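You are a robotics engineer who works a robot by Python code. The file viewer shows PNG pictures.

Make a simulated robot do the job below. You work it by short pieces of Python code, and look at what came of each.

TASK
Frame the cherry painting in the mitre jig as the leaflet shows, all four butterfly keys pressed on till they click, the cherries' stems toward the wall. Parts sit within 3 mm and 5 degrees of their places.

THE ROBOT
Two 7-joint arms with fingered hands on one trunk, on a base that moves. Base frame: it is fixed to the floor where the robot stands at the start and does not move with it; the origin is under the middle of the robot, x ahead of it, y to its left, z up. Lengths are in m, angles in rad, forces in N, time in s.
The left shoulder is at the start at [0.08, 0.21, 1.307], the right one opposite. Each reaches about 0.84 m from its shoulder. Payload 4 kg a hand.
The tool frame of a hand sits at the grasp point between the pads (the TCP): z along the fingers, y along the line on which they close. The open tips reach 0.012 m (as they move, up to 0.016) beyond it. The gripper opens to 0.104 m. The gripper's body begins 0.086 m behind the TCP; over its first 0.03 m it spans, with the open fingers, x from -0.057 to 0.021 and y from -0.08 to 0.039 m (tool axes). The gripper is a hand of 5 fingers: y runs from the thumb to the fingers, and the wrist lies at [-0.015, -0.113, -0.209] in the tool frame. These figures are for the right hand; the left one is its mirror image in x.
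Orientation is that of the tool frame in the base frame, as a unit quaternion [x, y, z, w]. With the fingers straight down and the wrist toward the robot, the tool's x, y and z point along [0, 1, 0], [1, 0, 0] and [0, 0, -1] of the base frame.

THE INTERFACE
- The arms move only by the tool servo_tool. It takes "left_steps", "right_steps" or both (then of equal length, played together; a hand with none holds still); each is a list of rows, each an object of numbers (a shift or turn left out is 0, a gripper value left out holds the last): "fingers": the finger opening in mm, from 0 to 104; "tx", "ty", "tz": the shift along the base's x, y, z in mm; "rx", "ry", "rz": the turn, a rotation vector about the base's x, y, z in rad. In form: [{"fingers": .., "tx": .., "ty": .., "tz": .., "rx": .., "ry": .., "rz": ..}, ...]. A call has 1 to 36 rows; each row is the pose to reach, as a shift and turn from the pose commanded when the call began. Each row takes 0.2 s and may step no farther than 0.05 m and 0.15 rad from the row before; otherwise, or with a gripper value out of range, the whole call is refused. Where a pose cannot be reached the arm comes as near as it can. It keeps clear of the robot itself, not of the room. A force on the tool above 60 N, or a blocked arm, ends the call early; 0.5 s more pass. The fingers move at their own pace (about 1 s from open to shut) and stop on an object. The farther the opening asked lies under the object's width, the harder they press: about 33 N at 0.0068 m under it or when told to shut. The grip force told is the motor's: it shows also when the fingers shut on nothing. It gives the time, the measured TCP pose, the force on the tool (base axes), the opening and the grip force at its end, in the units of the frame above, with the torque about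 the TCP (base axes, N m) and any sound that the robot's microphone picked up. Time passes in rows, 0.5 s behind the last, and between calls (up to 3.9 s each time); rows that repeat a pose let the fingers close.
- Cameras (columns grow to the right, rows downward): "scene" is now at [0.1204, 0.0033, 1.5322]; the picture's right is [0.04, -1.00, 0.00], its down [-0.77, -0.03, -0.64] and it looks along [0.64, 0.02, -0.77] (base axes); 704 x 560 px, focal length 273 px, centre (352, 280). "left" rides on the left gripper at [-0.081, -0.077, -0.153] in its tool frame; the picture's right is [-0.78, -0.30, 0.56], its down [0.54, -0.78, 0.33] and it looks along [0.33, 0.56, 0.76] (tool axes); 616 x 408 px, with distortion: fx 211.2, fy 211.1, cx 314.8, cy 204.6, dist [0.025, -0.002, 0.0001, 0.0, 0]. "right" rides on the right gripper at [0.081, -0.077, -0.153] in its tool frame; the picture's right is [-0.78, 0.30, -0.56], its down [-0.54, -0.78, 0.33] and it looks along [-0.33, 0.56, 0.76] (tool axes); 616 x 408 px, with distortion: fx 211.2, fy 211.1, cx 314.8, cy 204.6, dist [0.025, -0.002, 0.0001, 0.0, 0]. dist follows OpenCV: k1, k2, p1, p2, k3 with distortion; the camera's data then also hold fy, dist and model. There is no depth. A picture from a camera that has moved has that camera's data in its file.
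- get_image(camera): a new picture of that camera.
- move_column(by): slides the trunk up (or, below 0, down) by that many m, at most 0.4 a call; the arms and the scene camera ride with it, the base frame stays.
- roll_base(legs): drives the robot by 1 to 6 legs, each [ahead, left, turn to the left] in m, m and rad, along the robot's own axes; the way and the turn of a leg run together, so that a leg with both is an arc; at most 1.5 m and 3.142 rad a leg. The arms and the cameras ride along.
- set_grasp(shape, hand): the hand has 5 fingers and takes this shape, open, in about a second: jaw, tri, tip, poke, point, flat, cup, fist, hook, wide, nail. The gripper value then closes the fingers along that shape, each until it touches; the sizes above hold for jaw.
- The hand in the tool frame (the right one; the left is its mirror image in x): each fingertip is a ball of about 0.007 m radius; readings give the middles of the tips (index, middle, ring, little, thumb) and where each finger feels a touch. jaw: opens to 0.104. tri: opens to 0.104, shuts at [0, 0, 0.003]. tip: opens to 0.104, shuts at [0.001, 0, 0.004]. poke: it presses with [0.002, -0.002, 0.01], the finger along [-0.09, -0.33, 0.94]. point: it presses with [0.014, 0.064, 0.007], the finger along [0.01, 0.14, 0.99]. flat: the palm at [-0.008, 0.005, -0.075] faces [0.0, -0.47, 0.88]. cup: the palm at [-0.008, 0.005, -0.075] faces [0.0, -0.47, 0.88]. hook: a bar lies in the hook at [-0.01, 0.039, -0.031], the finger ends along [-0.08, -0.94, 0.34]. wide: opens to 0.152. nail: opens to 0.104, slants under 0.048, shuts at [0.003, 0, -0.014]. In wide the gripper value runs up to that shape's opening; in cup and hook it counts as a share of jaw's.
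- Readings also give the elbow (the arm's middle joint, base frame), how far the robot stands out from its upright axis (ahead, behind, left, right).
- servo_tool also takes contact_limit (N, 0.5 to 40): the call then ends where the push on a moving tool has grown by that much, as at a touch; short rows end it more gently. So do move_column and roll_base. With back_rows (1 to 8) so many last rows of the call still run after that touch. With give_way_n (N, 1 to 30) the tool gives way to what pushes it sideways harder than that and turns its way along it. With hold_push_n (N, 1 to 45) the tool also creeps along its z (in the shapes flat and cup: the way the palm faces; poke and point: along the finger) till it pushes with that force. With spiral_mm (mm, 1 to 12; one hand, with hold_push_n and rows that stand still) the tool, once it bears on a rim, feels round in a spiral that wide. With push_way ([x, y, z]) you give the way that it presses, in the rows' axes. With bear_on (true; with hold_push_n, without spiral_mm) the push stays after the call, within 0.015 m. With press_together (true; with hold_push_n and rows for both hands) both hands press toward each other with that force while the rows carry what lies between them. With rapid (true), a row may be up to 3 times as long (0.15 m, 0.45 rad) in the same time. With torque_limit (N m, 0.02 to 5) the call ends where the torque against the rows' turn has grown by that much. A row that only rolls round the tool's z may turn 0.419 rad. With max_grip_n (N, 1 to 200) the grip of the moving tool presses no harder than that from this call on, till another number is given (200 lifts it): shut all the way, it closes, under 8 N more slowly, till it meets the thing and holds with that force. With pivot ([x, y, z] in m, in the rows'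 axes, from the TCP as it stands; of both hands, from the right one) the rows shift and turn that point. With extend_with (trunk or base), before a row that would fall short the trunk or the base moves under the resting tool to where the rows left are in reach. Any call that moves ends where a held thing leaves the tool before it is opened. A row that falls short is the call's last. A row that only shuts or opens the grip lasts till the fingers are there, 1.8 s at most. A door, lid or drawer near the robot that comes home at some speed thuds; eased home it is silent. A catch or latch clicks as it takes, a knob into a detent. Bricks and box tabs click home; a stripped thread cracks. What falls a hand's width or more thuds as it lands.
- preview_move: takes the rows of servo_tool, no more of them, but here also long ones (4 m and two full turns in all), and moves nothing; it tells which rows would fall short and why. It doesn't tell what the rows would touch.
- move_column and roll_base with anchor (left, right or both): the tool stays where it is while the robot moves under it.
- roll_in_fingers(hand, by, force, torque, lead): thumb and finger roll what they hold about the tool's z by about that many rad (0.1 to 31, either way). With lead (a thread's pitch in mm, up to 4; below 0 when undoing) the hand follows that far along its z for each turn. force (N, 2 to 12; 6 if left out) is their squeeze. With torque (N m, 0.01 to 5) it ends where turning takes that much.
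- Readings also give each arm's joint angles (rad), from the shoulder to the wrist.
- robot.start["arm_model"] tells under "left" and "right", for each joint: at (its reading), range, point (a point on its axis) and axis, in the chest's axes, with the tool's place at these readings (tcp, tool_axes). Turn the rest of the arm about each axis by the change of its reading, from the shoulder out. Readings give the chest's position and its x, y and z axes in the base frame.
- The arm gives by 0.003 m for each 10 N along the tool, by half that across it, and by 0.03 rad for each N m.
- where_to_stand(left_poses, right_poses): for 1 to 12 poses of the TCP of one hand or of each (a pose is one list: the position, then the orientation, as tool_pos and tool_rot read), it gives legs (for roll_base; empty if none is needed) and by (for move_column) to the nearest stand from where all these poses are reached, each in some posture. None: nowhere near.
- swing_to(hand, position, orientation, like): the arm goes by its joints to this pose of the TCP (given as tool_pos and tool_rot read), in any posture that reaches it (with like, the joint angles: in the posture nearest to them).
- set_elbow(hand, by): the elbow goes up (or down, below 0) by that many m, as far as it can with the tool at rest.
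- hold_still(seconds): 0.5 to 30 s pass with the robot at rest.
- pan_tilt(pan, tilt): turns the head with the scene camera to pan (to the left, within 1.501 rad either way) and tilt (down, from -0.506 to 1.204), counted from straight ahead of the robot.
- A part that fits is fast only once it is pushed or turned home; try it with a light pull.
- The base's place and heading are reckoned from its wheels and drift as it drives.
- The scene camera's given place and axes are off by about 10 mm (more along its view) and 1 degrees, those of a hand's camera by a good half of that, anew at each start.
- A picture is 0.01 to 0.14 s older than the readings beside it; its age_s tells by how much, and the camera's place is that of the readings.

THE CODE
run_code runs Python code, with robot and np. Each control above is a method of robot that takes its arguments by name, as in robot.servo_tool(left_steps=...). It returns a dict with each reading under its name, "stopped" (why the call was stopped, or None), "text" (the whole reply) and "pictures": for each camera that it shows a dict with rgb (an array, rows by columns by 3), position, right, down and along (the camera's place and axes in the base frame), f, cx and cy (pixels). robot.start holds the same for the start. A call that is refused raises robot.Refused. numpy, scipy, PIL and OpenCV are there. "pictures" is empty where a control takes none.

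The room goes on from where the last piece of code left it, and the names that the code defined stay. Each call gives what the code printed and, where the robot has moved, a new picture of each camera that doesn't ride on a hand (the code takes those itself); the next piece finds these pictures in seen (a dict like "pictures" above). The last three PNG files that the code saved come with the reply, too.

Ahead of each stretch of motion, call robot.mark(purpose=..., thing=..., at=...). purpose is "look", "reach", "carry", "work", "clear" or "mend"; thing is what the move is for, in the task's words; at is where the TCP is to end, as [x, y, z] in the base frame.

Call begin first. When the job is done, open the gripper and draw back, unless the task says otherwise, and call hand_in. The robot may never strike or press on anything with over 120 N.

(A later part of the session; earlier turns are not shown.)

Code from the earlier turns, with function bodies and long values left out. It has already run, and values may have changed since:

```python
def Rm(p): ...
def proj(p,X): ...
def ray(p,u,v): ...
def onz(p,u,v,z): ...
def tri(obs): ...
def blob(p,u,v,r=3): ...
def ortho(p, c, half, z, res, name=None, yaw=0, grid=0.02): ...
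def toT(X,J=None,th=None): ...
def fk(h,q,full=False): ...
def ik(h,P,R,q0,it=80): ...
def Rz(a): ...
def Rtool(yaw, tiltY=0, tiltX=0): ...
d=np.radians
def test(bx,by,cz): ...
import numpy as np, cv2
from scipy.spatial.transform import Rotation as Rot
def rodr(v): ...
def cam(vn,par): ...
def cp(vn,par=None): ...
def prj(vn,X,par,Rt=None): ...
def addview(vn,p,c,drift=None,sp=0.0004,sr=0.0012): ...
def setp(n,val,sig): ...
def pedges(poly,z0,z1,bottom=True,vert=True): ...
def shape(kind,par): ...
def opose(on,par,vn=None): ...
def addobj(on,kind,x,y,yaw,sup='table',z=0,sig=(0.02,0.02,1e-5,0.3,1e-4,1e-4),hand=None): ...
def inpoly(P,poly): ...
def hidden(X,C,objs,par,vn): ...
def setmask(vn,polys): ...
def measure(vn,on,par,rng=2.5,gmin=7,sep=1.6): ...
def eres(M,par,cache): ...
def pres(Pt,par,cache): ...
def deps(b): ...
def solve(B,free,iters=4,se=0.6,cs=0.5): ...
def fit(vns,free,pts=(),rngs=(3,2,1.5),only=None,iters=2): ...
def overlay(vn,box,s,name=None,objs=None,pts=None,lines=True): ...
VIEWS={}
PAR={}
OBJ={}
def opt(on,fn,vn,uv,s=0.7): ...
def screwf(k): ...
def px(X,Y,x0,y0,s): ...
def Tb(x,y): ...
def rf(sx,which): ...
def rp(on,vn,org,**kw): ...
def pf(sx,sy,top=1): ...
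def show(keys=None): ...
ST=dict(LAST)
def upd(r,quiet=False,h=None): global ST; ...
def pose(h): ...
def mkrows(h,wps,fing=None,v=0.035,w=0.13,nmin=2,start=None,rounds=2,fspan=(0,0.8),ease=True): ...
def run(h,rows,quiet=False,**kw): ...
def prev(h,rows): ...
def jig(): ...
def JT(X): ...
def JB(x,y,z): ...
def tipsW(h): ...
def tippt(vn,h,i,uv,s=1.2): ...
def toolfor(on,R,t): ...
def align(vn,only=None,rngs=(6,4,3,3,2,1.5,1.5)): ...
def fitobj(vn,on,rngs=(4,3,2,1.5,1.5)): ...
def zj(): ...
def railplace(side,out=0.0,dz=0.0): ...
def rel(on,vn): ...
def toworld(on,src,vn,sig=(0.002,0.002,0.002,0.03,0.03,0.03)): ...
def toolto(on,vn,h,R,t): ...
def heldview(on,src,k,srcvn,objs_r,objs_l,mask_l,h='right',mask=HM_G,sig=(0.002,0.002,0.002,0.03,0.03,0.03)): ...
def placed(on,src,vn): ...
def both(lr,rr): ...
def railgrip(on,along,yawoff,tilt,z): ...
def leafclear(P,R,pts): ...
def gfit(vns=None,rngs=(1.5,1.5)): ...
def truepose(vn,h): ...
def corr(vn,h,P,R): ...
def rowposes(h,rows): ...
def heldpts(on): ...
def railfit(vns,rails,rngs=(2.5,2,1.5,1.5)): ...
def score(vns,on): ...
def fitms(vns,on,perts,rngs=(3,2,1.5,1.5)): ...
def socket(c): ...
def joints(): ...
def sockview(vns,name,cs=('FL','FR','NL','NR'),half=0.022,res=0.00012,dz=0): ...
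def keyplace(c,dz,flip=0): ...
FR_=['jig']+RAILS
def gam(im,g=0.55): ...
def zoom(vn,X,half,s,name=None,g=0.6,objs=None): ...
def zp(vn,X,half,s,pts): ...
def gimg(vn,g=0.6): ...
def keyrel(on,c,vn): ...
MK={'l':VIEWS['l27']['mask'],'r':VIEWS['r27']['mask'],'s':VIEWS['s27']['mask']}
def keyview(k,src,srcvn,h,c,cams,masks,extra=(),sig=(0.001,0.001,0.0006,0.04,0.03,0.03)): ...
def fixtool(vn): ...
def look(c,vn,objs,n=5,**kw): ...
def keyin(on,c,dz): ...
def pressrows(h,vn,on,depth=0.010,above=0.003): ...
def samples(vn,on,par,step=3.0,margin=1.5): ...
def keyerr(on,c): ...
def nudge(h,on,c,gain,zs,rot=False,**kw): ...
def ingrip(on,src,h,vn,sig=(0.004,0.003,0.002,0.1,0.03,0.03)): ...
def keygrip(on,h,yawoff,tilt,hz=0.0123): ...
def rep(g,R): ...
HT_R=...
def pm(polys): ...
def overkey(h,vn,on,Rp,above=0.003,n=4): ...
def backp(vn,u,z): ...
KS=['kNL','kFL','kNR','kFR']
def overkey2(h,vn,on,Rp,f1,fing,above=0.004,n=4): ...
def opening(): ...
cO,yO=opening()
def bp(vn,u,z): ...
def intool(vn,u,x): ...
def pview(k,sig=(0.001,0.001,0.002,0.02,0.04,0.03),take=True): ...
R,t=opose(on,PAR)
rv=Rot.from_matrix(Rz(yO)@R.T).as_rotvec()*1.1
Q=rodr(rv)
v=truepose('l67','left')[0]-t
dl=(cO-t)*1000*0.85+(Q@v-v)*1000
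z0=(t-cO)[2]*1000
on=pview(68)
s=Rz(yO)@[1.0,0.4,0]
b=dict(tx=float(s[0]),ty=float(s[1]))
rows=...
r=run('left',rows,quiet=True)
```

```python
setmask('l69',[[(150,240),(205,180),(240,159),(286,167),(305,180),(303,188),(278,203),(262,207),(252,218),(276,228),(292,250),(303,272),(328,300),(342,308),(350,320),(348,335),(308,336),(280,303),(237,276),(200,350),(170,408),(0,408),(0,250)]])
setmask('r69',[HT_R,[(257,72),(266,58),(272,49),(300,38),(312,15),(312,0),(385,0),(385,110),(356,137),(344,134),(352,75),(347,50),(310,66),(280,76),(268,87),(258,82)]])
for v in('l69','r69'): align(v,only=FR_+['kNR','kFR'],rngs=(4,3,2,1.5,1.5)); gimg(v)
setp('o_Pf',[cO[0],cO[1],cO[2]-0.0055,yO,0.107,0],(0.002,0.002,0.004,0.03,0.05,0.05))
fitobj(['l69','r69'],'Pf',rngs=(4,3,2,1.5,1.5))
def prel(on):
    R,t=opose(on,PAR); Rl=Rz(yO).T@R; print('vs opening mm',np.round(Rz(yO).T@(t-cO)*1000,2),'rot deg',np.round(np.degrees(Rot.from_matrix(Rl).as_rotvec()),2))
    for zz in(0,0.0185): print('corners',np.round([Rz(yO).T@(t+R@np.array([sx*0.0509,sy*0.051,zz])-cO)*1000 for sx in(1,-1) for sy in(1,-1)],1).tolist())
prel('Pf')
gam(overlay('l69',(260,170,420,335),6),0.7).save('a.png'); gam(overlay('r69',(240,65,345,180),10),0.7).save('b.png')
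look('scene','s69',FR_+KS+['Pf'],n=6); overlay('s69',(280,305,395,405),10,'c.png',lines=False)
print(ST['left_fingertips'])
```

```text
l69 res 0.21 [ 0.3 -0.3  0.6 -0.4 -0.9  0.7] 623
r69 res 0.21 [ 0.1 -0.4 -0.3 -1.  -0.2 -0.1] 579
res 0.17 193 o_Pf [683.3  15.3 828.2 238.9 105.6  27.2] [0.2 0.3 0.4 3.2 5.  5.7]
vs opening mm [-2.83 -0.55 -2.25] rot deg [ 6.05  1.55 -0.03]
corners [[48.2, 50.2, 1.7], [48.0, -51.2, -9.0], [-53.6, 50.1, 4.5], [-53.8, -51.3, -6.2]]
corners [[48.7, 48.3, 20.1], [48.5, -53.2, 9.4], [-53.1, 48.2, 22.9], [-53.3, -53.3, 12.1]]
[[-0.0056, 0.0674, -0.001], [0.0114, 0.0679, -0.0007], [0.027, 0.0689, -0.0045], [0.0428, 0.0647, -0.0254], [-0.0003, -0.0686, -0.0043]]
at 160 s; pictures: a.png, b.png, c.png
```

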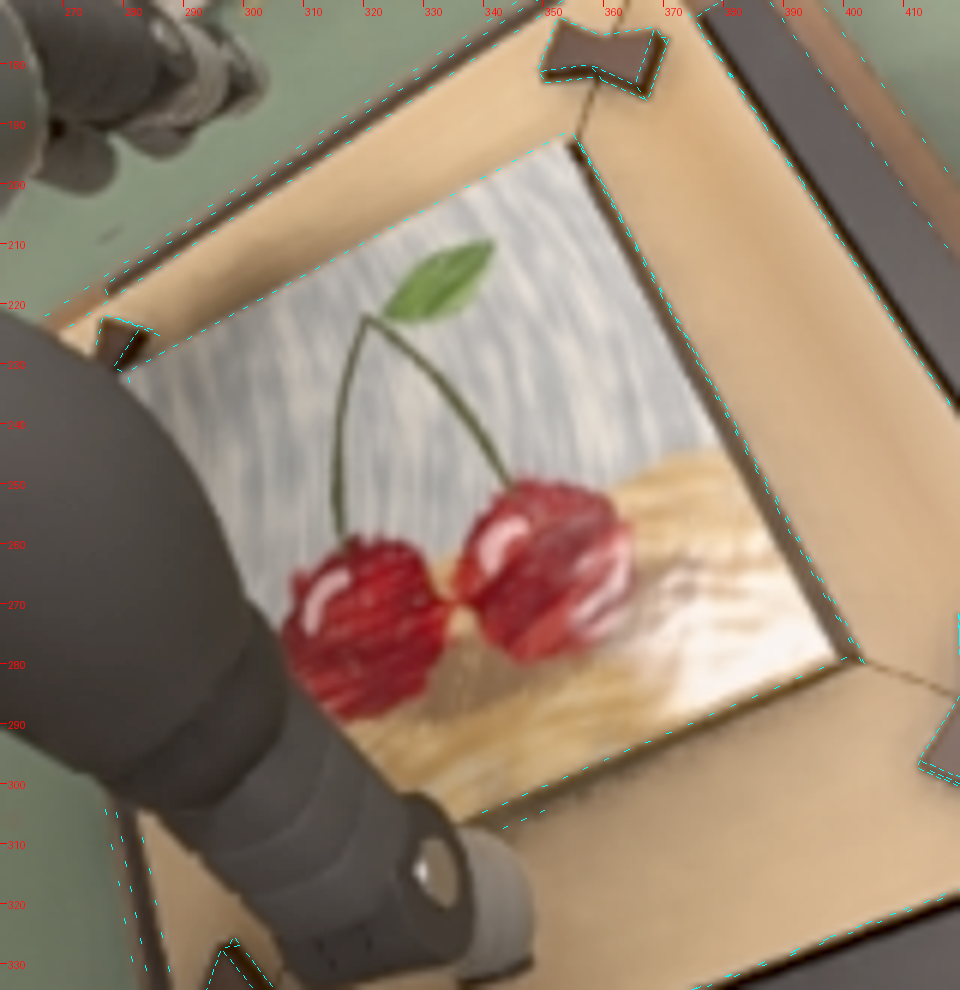

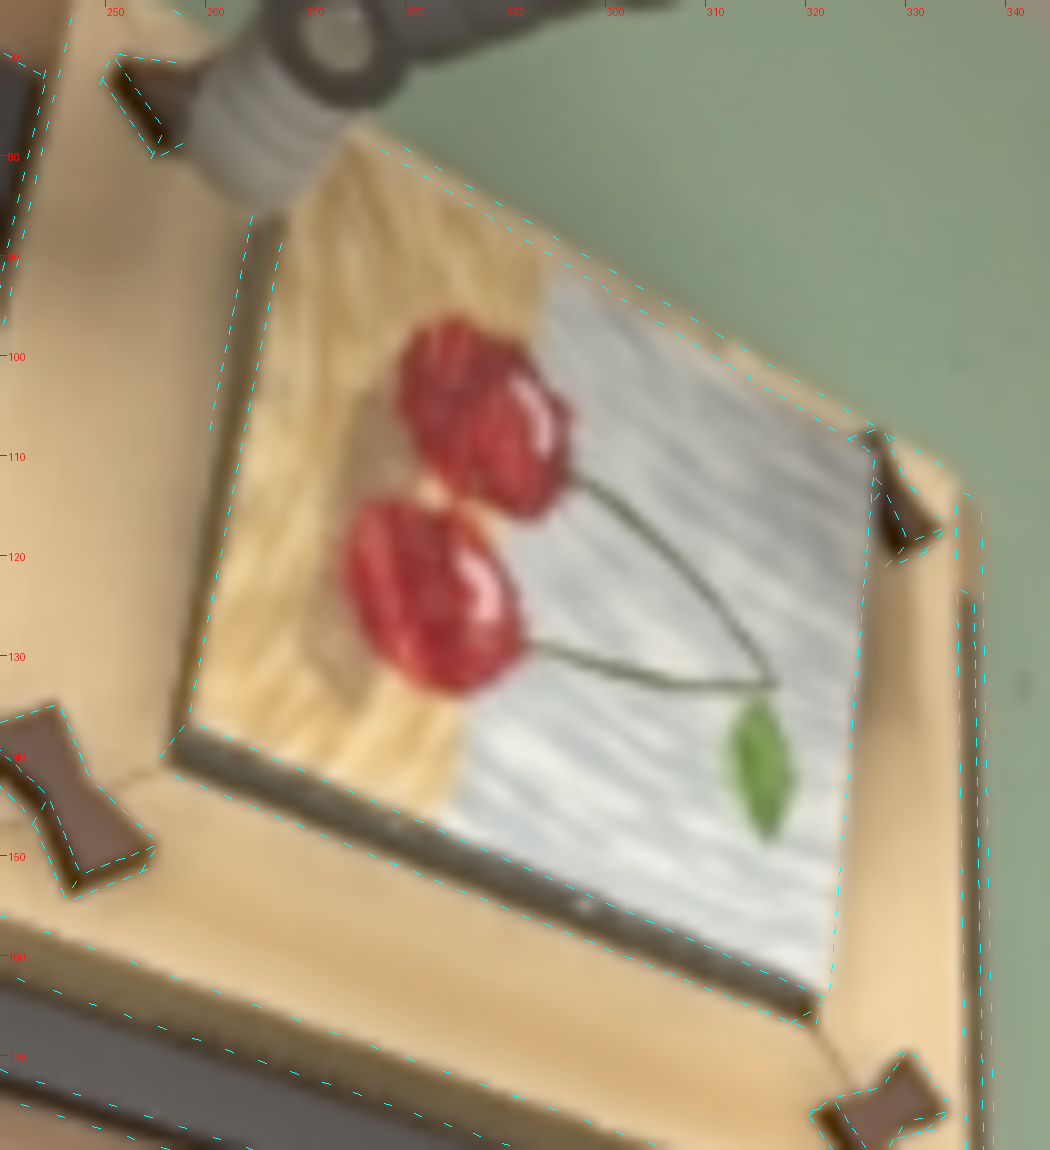

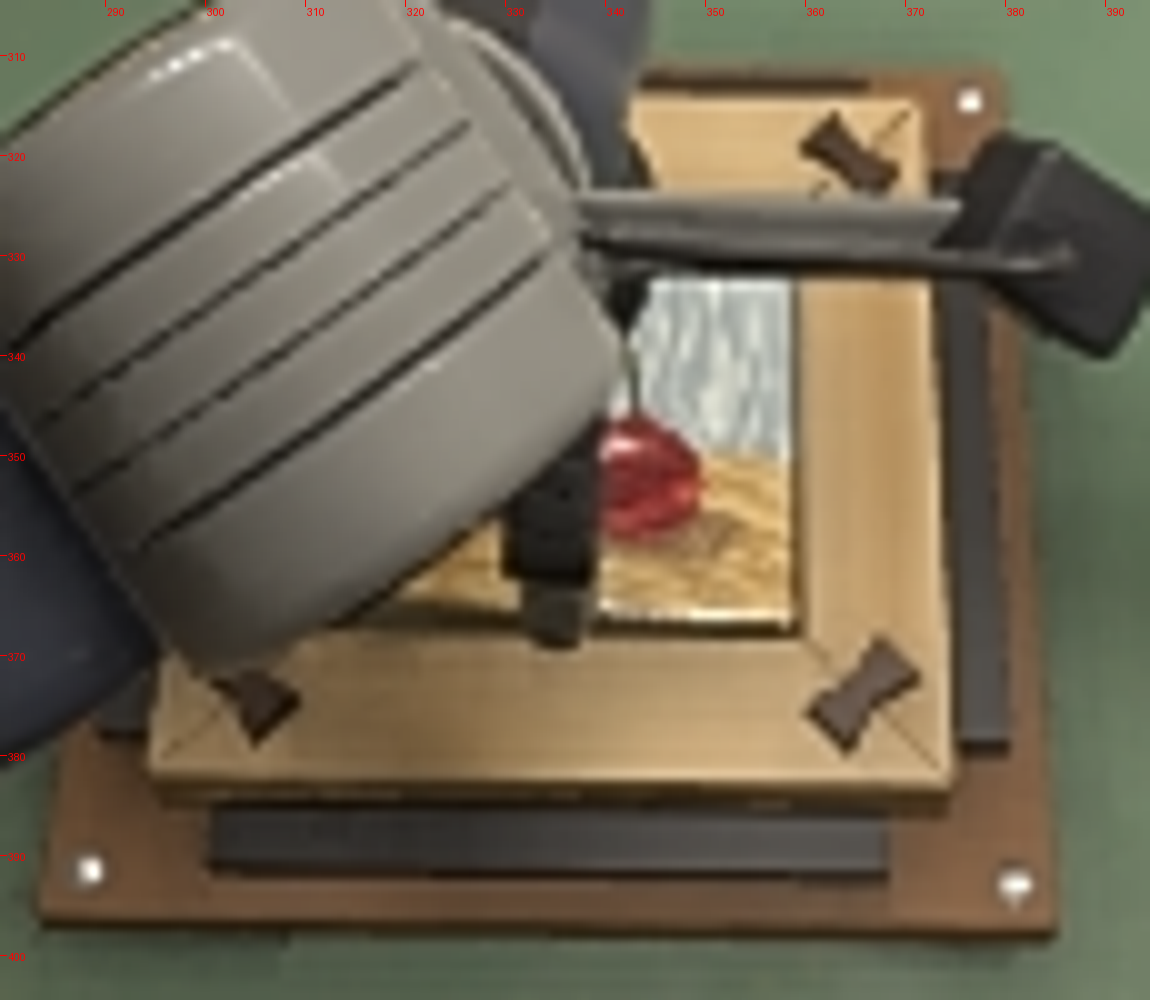

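```python
def tryh(name,off,rx,ry,yaw,sig=(0.0015,0.0015,0.0005,0.02,0.006,0.006)):
    t=cO+Rz(yO)@np.array(off); OBJ[name]=dict(kind='paint',on=None,hand=None); setp('o_'+name,[*t,yO+yaw,rx,ry],sig)
    for v in('l69','r69'): VIEWS[v]['objs']=FR_+KS+[name]
    fitobj(['l69','r69'],name,rngs=(1.5,1.2,1.0)); print('score',score(['l69','r69'],name)); prel(name)
tryh('H2',[-1.0,0,-0.0054][0:0]+[-0.001,0.0,-0.0054],0.107,0,d(1))
tryh('H1',[-0.0005,0.002,-0.0054],0.107,0,0)
gam(overlay('l69',(260,170,420,335),6),0.7).save('a.png'); gam(overlay('r69',(240,65,345,180),10),0.7).save('b.png')
gam(overlay('r69',(240,65,345,180),10,lines=False),0.6).save('c.png')
```

```text
res 0.14 176 o_H2 [684.6  15.8 825.2 239.2 113.7  -3.2] [0.2 0.2 0.3 3.4 4.7 4.3]
score 93.93172350311328
vs opening mm [-1.46 -0.43 -5.25] rot deg [ 6.52 -0.18 -0.01]
corners [[49.4, 50.2, 0.7], [49.4, -51.1, -10.9], [-52.4, 50.3, 0.4], [-52.4, -51.1, -11.2]]
corners [[49.4, 48.1, 19.1], [49.4, -53.2, 7.5], [-52.4, 48.2, 18.8], [-52.4, -53.2, 7.2]]
res 0.13 179 o_H1 [684.1  18.6 825.3 233.5 107.9  -2.7] [0.1 0.3 0.3 3.1 3.8 3.9]
score 106.4420085823508
vs opening mm [-1.32  2.46 -5.2 ] rot deg [ 6.18 -0.17 -0.33]
corners [[49.9, 52.9, 0.4], [49.3, -48.5, -10.6], [-51.9, 53.5, 0.2], [-52.5, -47.9, -10.8]]
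corners [[49.8, 50.9, 18.8], [49.2, -50.5, 7.8], [-52.0, 51.5, 18.5], [-52.6, -49.9, 7.6]]
at 160 s; pictures: a.png, b.png, c.png
```

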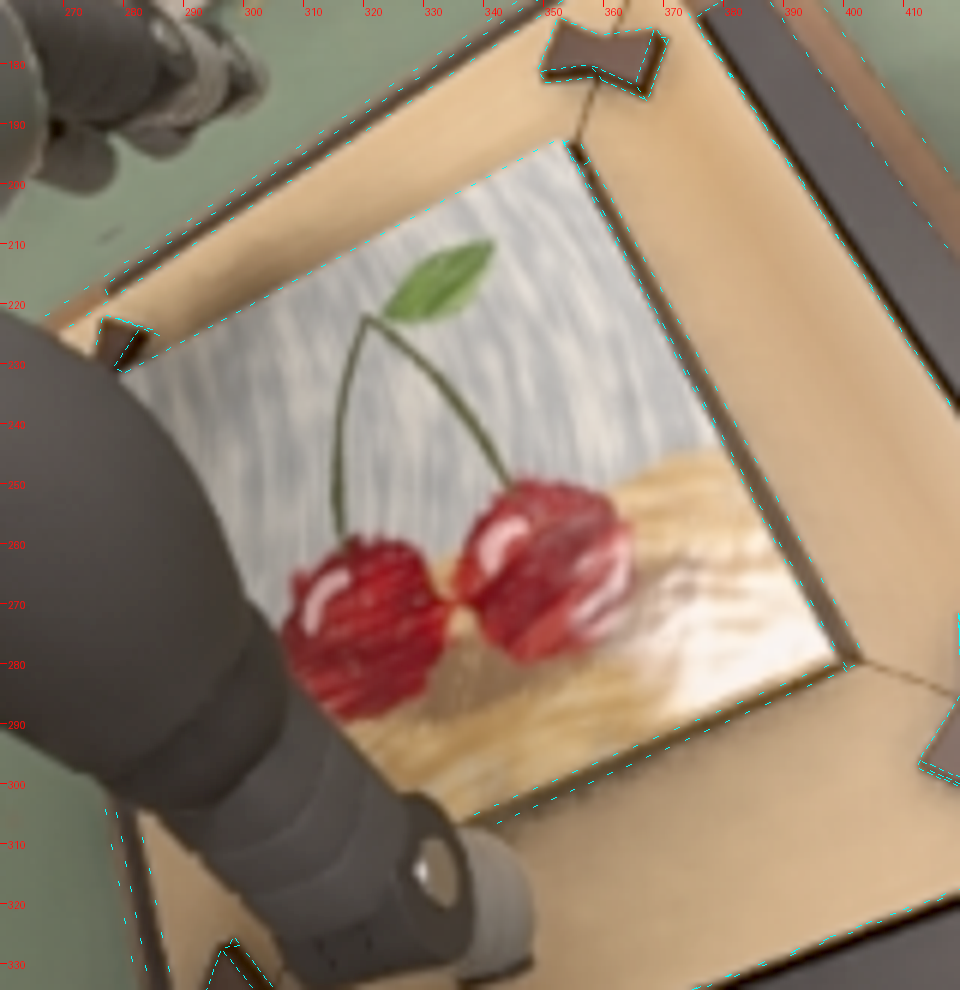

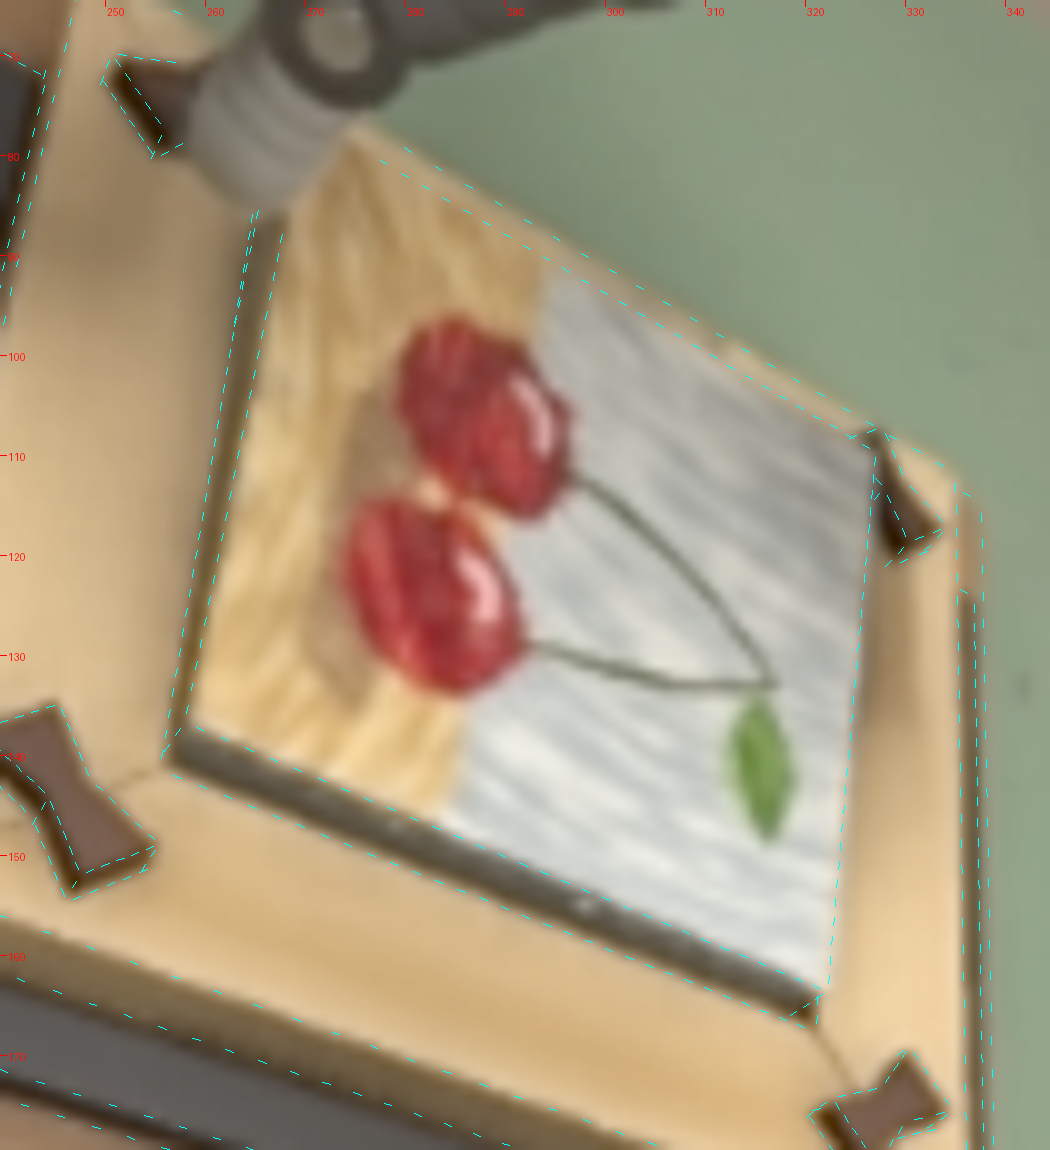

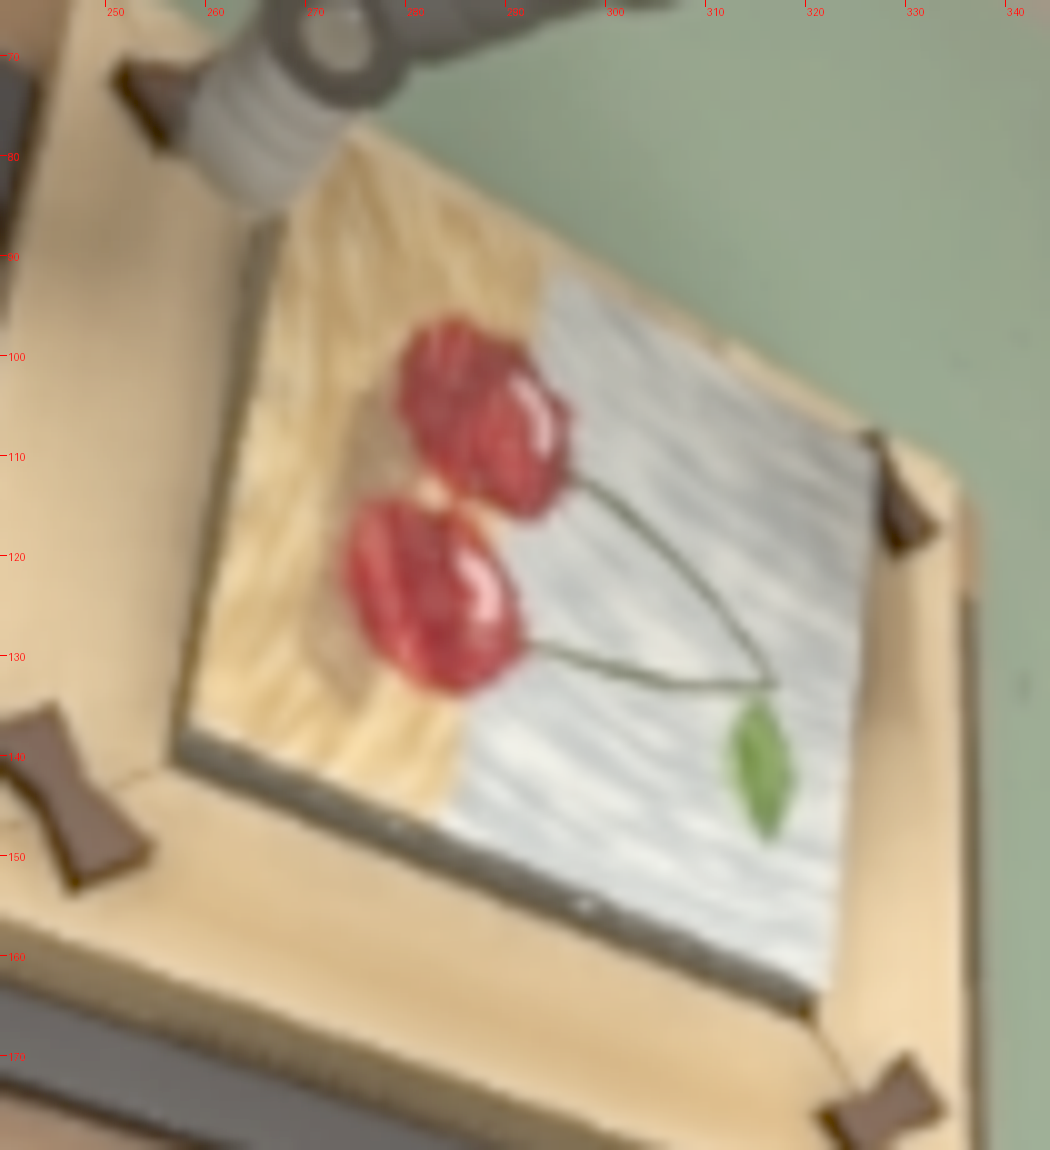

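```python
Pt,Rt=truepose('l69','left'); f=np.array(ST['left_fingertips'][0]); tip=Pt+Rt@f
tgt=cO+Rz(yO)@np.array([-0.003,0.0645,0.0125]); dl=tgt-tip; P0,R0=pose('left')
rows=mkrows('left',[(P0+dl*[1,1,0]+[0,0,-0.016],R0),(P0+dl,R0)],v=0.022)
for P,R in rowposes('left',rows): print(np.round([JT(Pt+(P-P0)+Rt@np.array(q))*1000-[0,0,830.4] for q in np.array(ST['left_fingertips'])[[0,2,4]]]).tolist())
assert robot.preview_move(left_steps=rows)['text'].startswith('every row')
robot.mark(purpose='mend',thing='cherry painting',at=[float(x) for x in P0+dl+Rz(yO)@[0.002,-0.008,0]])
r=run('left',rows,quiet=True); print(r['stopped'],r['left_tool_pos'],r['left_grip_width'],r.get('left_touch'),r['left_ft_force'],r['left_fingertips'])
look('left','l70',FR_+KS+['H1'],n=6); look('right','r70',FR_+KS+['H1'],n=6)
HW_2=[(150,240),(205,180),(240,159),(286,167),(305,180),(303,188),(278,203),(262,207),(252,218),(276,228),(292,250),(303,272),(328,300),(342,308),(350,320),(348,335),(308,336),(280,303),(237,276),(200,350),(170,408),(0,408),(0,250)]
setmask('l70',[HW_2]); align('l70',only=FR_+KS,rngs=(4,3,2,1.5,1.5))
Pt,Rt=truepose('l70','left'); tip=Pt+Rt@np.array(ST['left_fingertips'][0]); print('index vs opening',Rz(yO).T@(tip-cO)*1000)
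overlay('l70',(230,60,510,320),4,'a.png',pts=[tip]); overlay('r70',(195,20,395,220),6,'b.png')
```

```text
[[61.0, -2.0, 52.0], [62.0, 31.0, 54.0], [-75.0, 3.0, 53.0]]
[[46.0, 13.0, 49.0], [48.0, 46.0, 51.0], [-90.0, 18.0, 50.0]]
[[32.0, 28.0, 46.0], [33.0, 61.0, 47.0], [-104.0, 33.0, 46.0]]
[[17.0, 43.0, 42.0], [19.0, 76.0, 44.0], [-119.0, 48.0, 43.0]]
[[3.0, 58.0, 36.0], [5.0, 91.0, 38.0], [-133.0, 63.0, 37.0]]
[[-3.0, 64.0, 19.0], [-2.0, 97.0, 21.0], [-139.0, 69.0, 20.0]]
[[-3.0, 64.0, 13.0], [-2.0, 97.0, 14.0], [-139.0, 69.0, 13.0]]
None [0.5985, 0.0669, 0.8361] 0.1178 None [-0.4, -0.4, -0.3] [[-0.0056, 0.0674, -0.001], [0.0114, 0.0679, -0.0007], [0.027, 0.0689, -0.0045], [0.0428, 0.0647, -0.0254], [-0.0003, -0.0686, -0.0043]]
l70 res 0.17 [ 1.   0.4 -0.2  0.1 -0.6  1.2] 650
index vs opening [-6.3027 64.6035 10.2706]
at 161 s; pictures: scene, a.png, b.png
```

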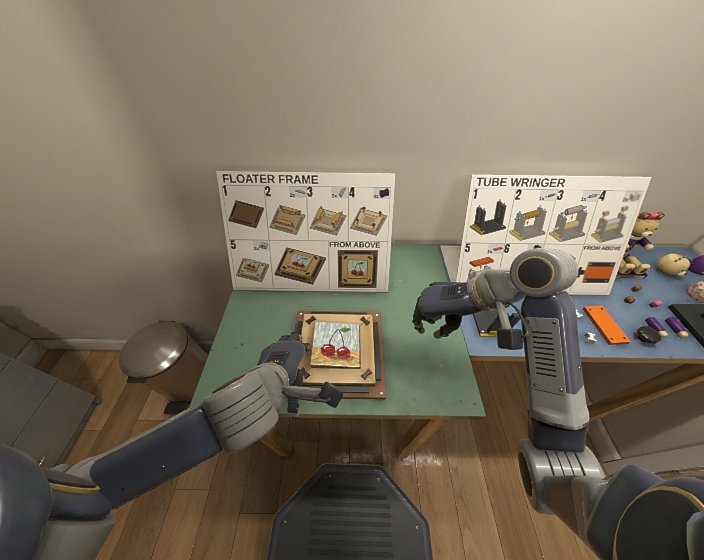

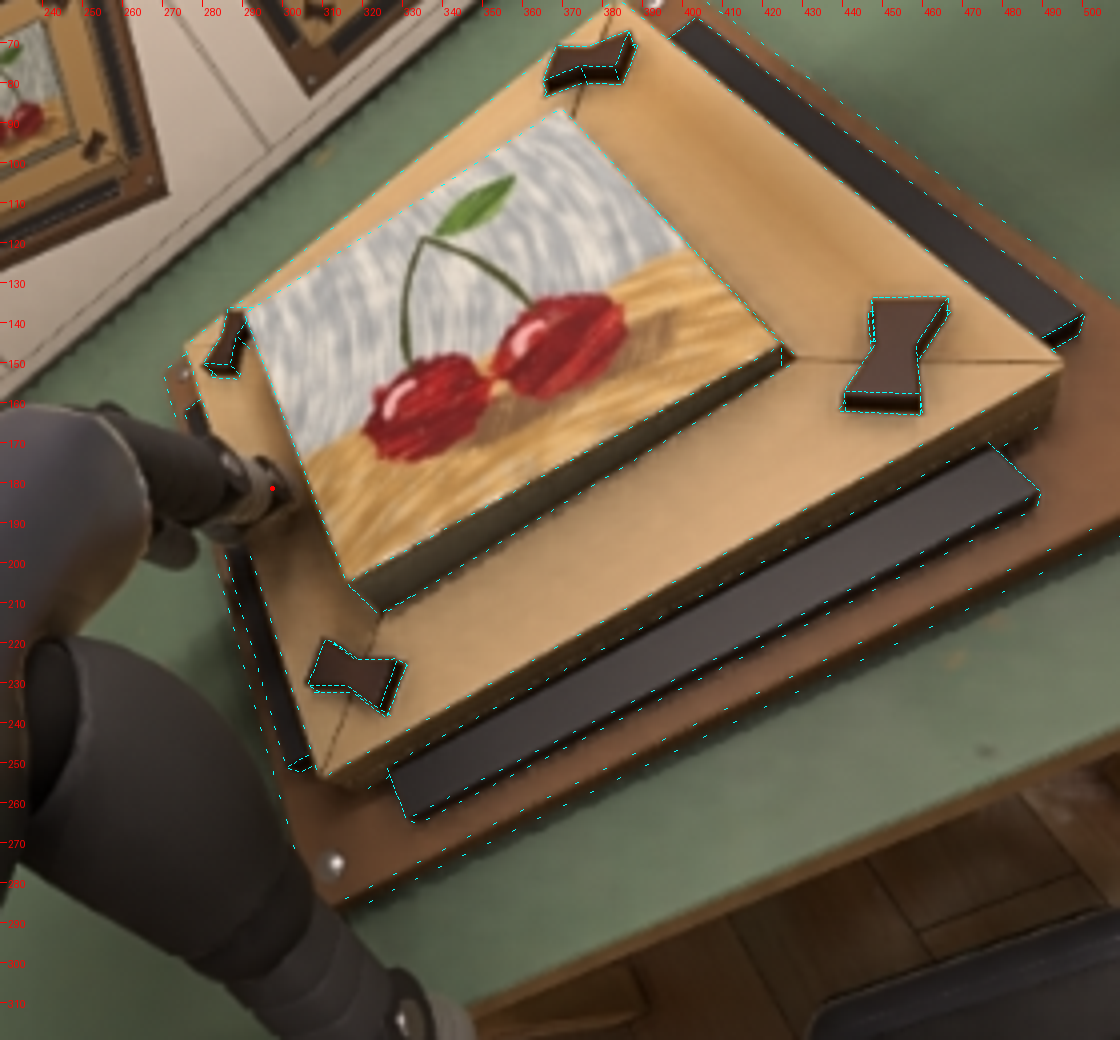

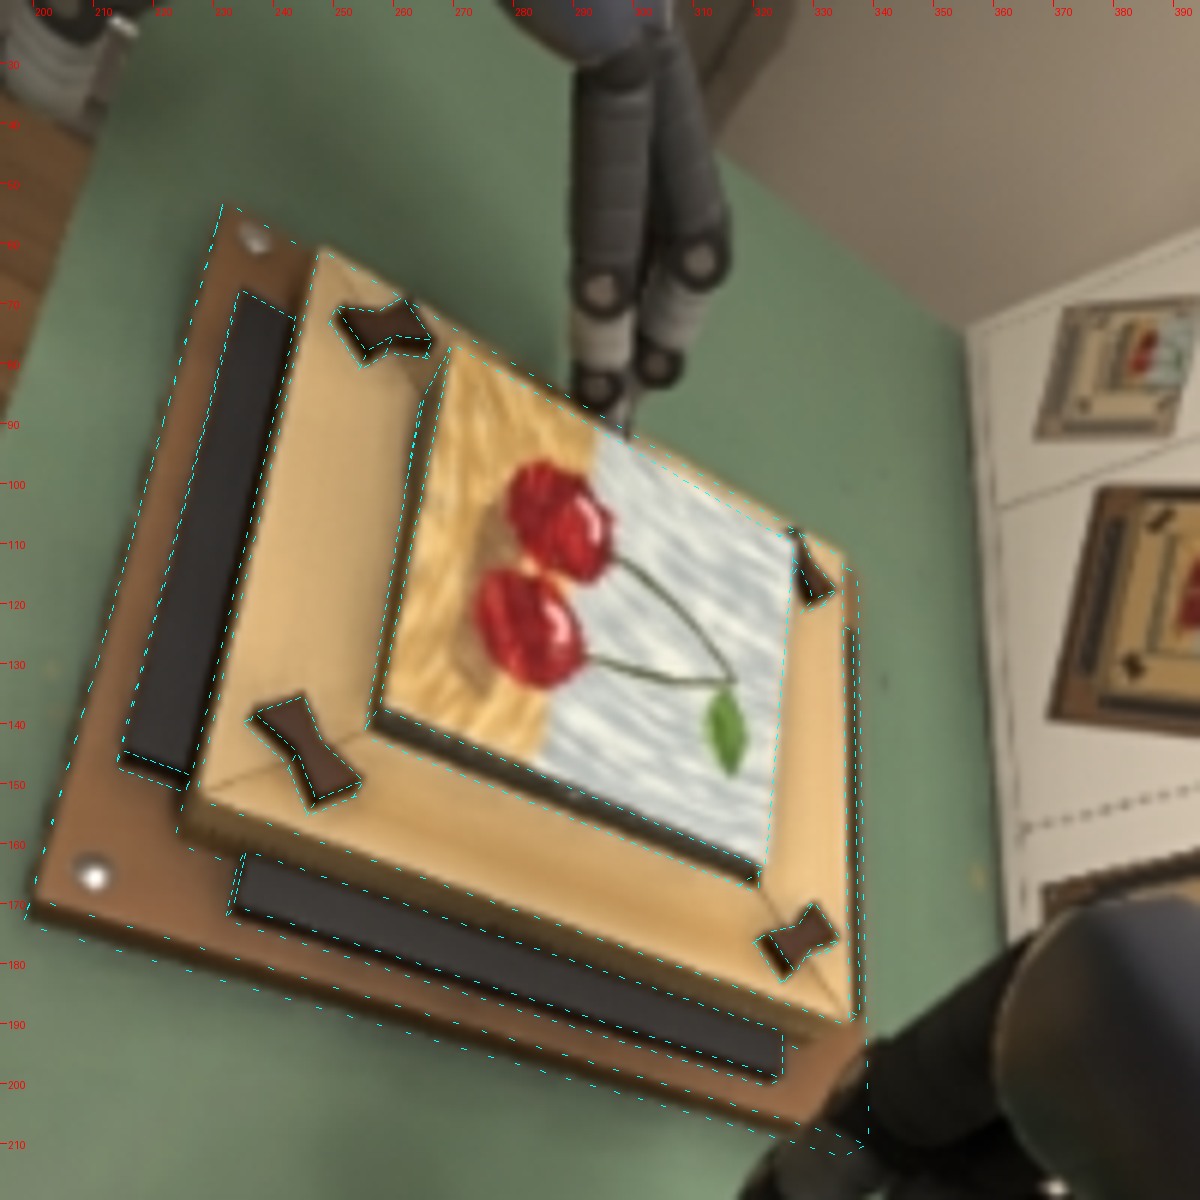

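```python
steps=[(2.0,-2.5,0.8),(3.6,-4.6,1.2),(4.2,-5.8,1.2),(4.6,-6.8,1.2),(5.0,-7.6,1.2),(5.2,-8.2,1.2)]
rows=[dict(zip(('tx','ty','tz'),map(float,Rz(yO)@np.array(s_)))) for s_ in steps]
r=run('left',rows,quiet=True,contact_limit=3); print(r['stopped'],r['left_tool_pos'],r.get('left_touch'),r['left_ft_force'],r['left_fingertips'][0],[l for l in r['text'].split('\n') if 'heard' in l])
setp('o_Pf',[cO[0],cO[1],cO[2]-0.0109,yO,0,0],(0.0015,0.0015,0.002,0.02,0.03,0.03))
look('left','l71',FR_+KS+['Pf'],n=6); look('right','r71',FR_+KS+['Pf'],n=6)
setmask('l71',[HW_2]); align('l71',only=FR_+KS,rngs=(4,3,2,1.5,1.5))
Pt,Rt=truepose('l71','left'); tip=Pt+Rt@np.array(ST['left_fingertips'][0]); print('index vs opening',Rz(yO).T@(tip-cO)*1000)
overlay('l71',(230,60,510,320),4,'a.png',pts=[tip]); overlay('r71',(195,20,395,220),6,'b.png')
```

```text
None [0.6061, 0.0609, 0.8404] None [0.2, -0.2, 0.4] [-0.0056, 0.0674, -0.001] []
l71 res 0.15 [-0.3  0.1  0.2 -0.5 -0.   1.9] 615
index vs opening [ 1.3941 57.8048 13.3801]
at 163 s; pictures: scene, a.png, b.png
```

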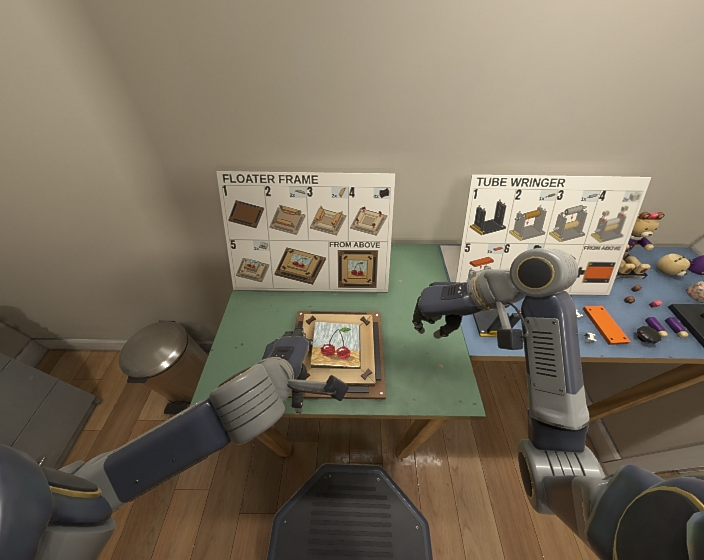

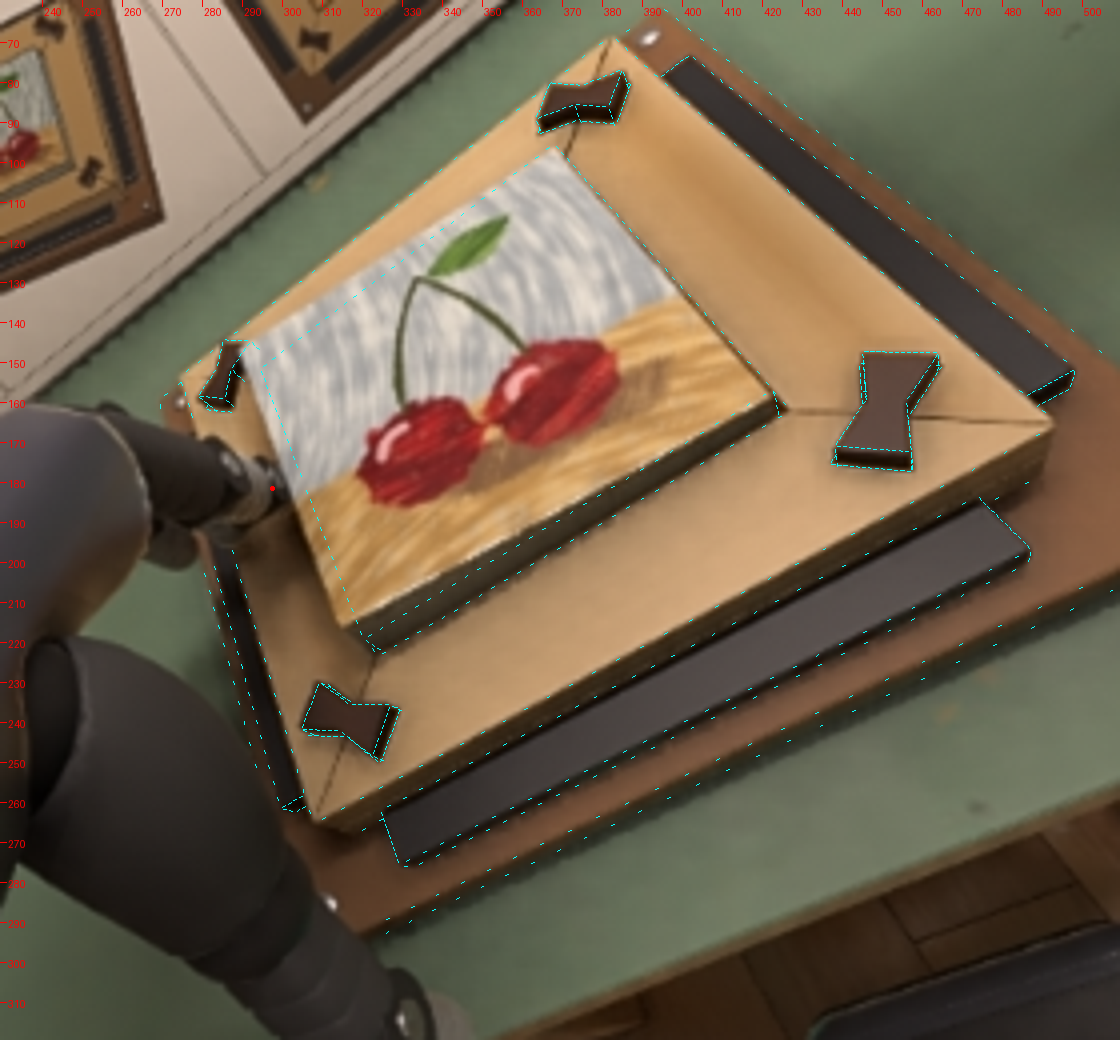

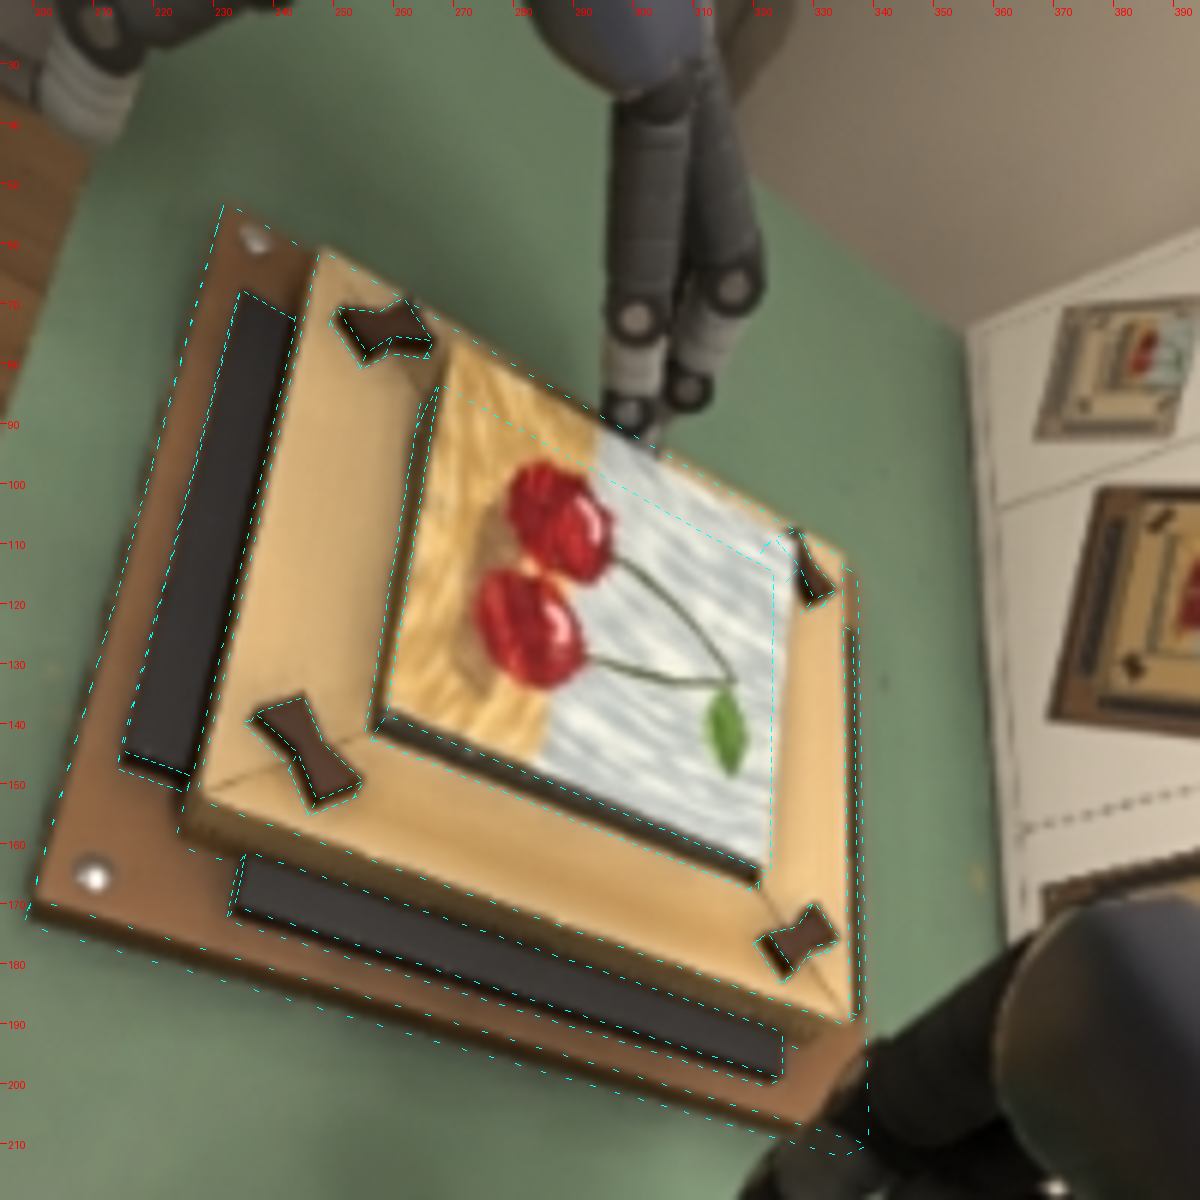

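```python
steps=[(0,-1.2,-0.5),(0,-2.2,-0.8),(0,-3.0,-1.0),(0,-3.5,-1.0)]
rows=[dict(zip(('tx','ty','tz'),map(float,Rz(yO)@np.array(s_)))) for s_ in steps]
r=run('left',rows,quiet=True,contact_limit=3); print(r['stopped'],r['left_tool_pos'],r.get('left_touch'),r['left_ft_force'],r['left_fingertips'][0],[l for l in r['text'].split('\n') if 'heard' in l])
look('left','l72',FR_+KS+['Pf'],n=6); look('right','r72',FR_+KS+['Pf'],n=6)
setmask('l72',[HW_2]); align('l72',only=FR_+KS,rngs=(4,3,2,1.5,1.5))
Pt,Rt=truepose('l72','left'); tip=Pt+Rt@np.array(ST['left_fingertips'][0]); print('index vs opening',Rz(yO).T@(tip-cO)*1000)
overlay('l72',(230,60,510,320),4,'a.png',pts=[tip]); overlay('r72',(195,20,395,220),6,'b.png')
```

```text
None [0.6096, 0.0579, 0.8407] None [0.6, 0.3, 0.3] [-0.0056, 0.0697, -0.004] []
l72 res 0.17 [-0.7 -0.5  0.8 -1.4 -0.9  1.4] 601
index vs opening [ 4.9116 53.1924 15.6191]
at 164 s; pictures: scene, a.png, b.png
```

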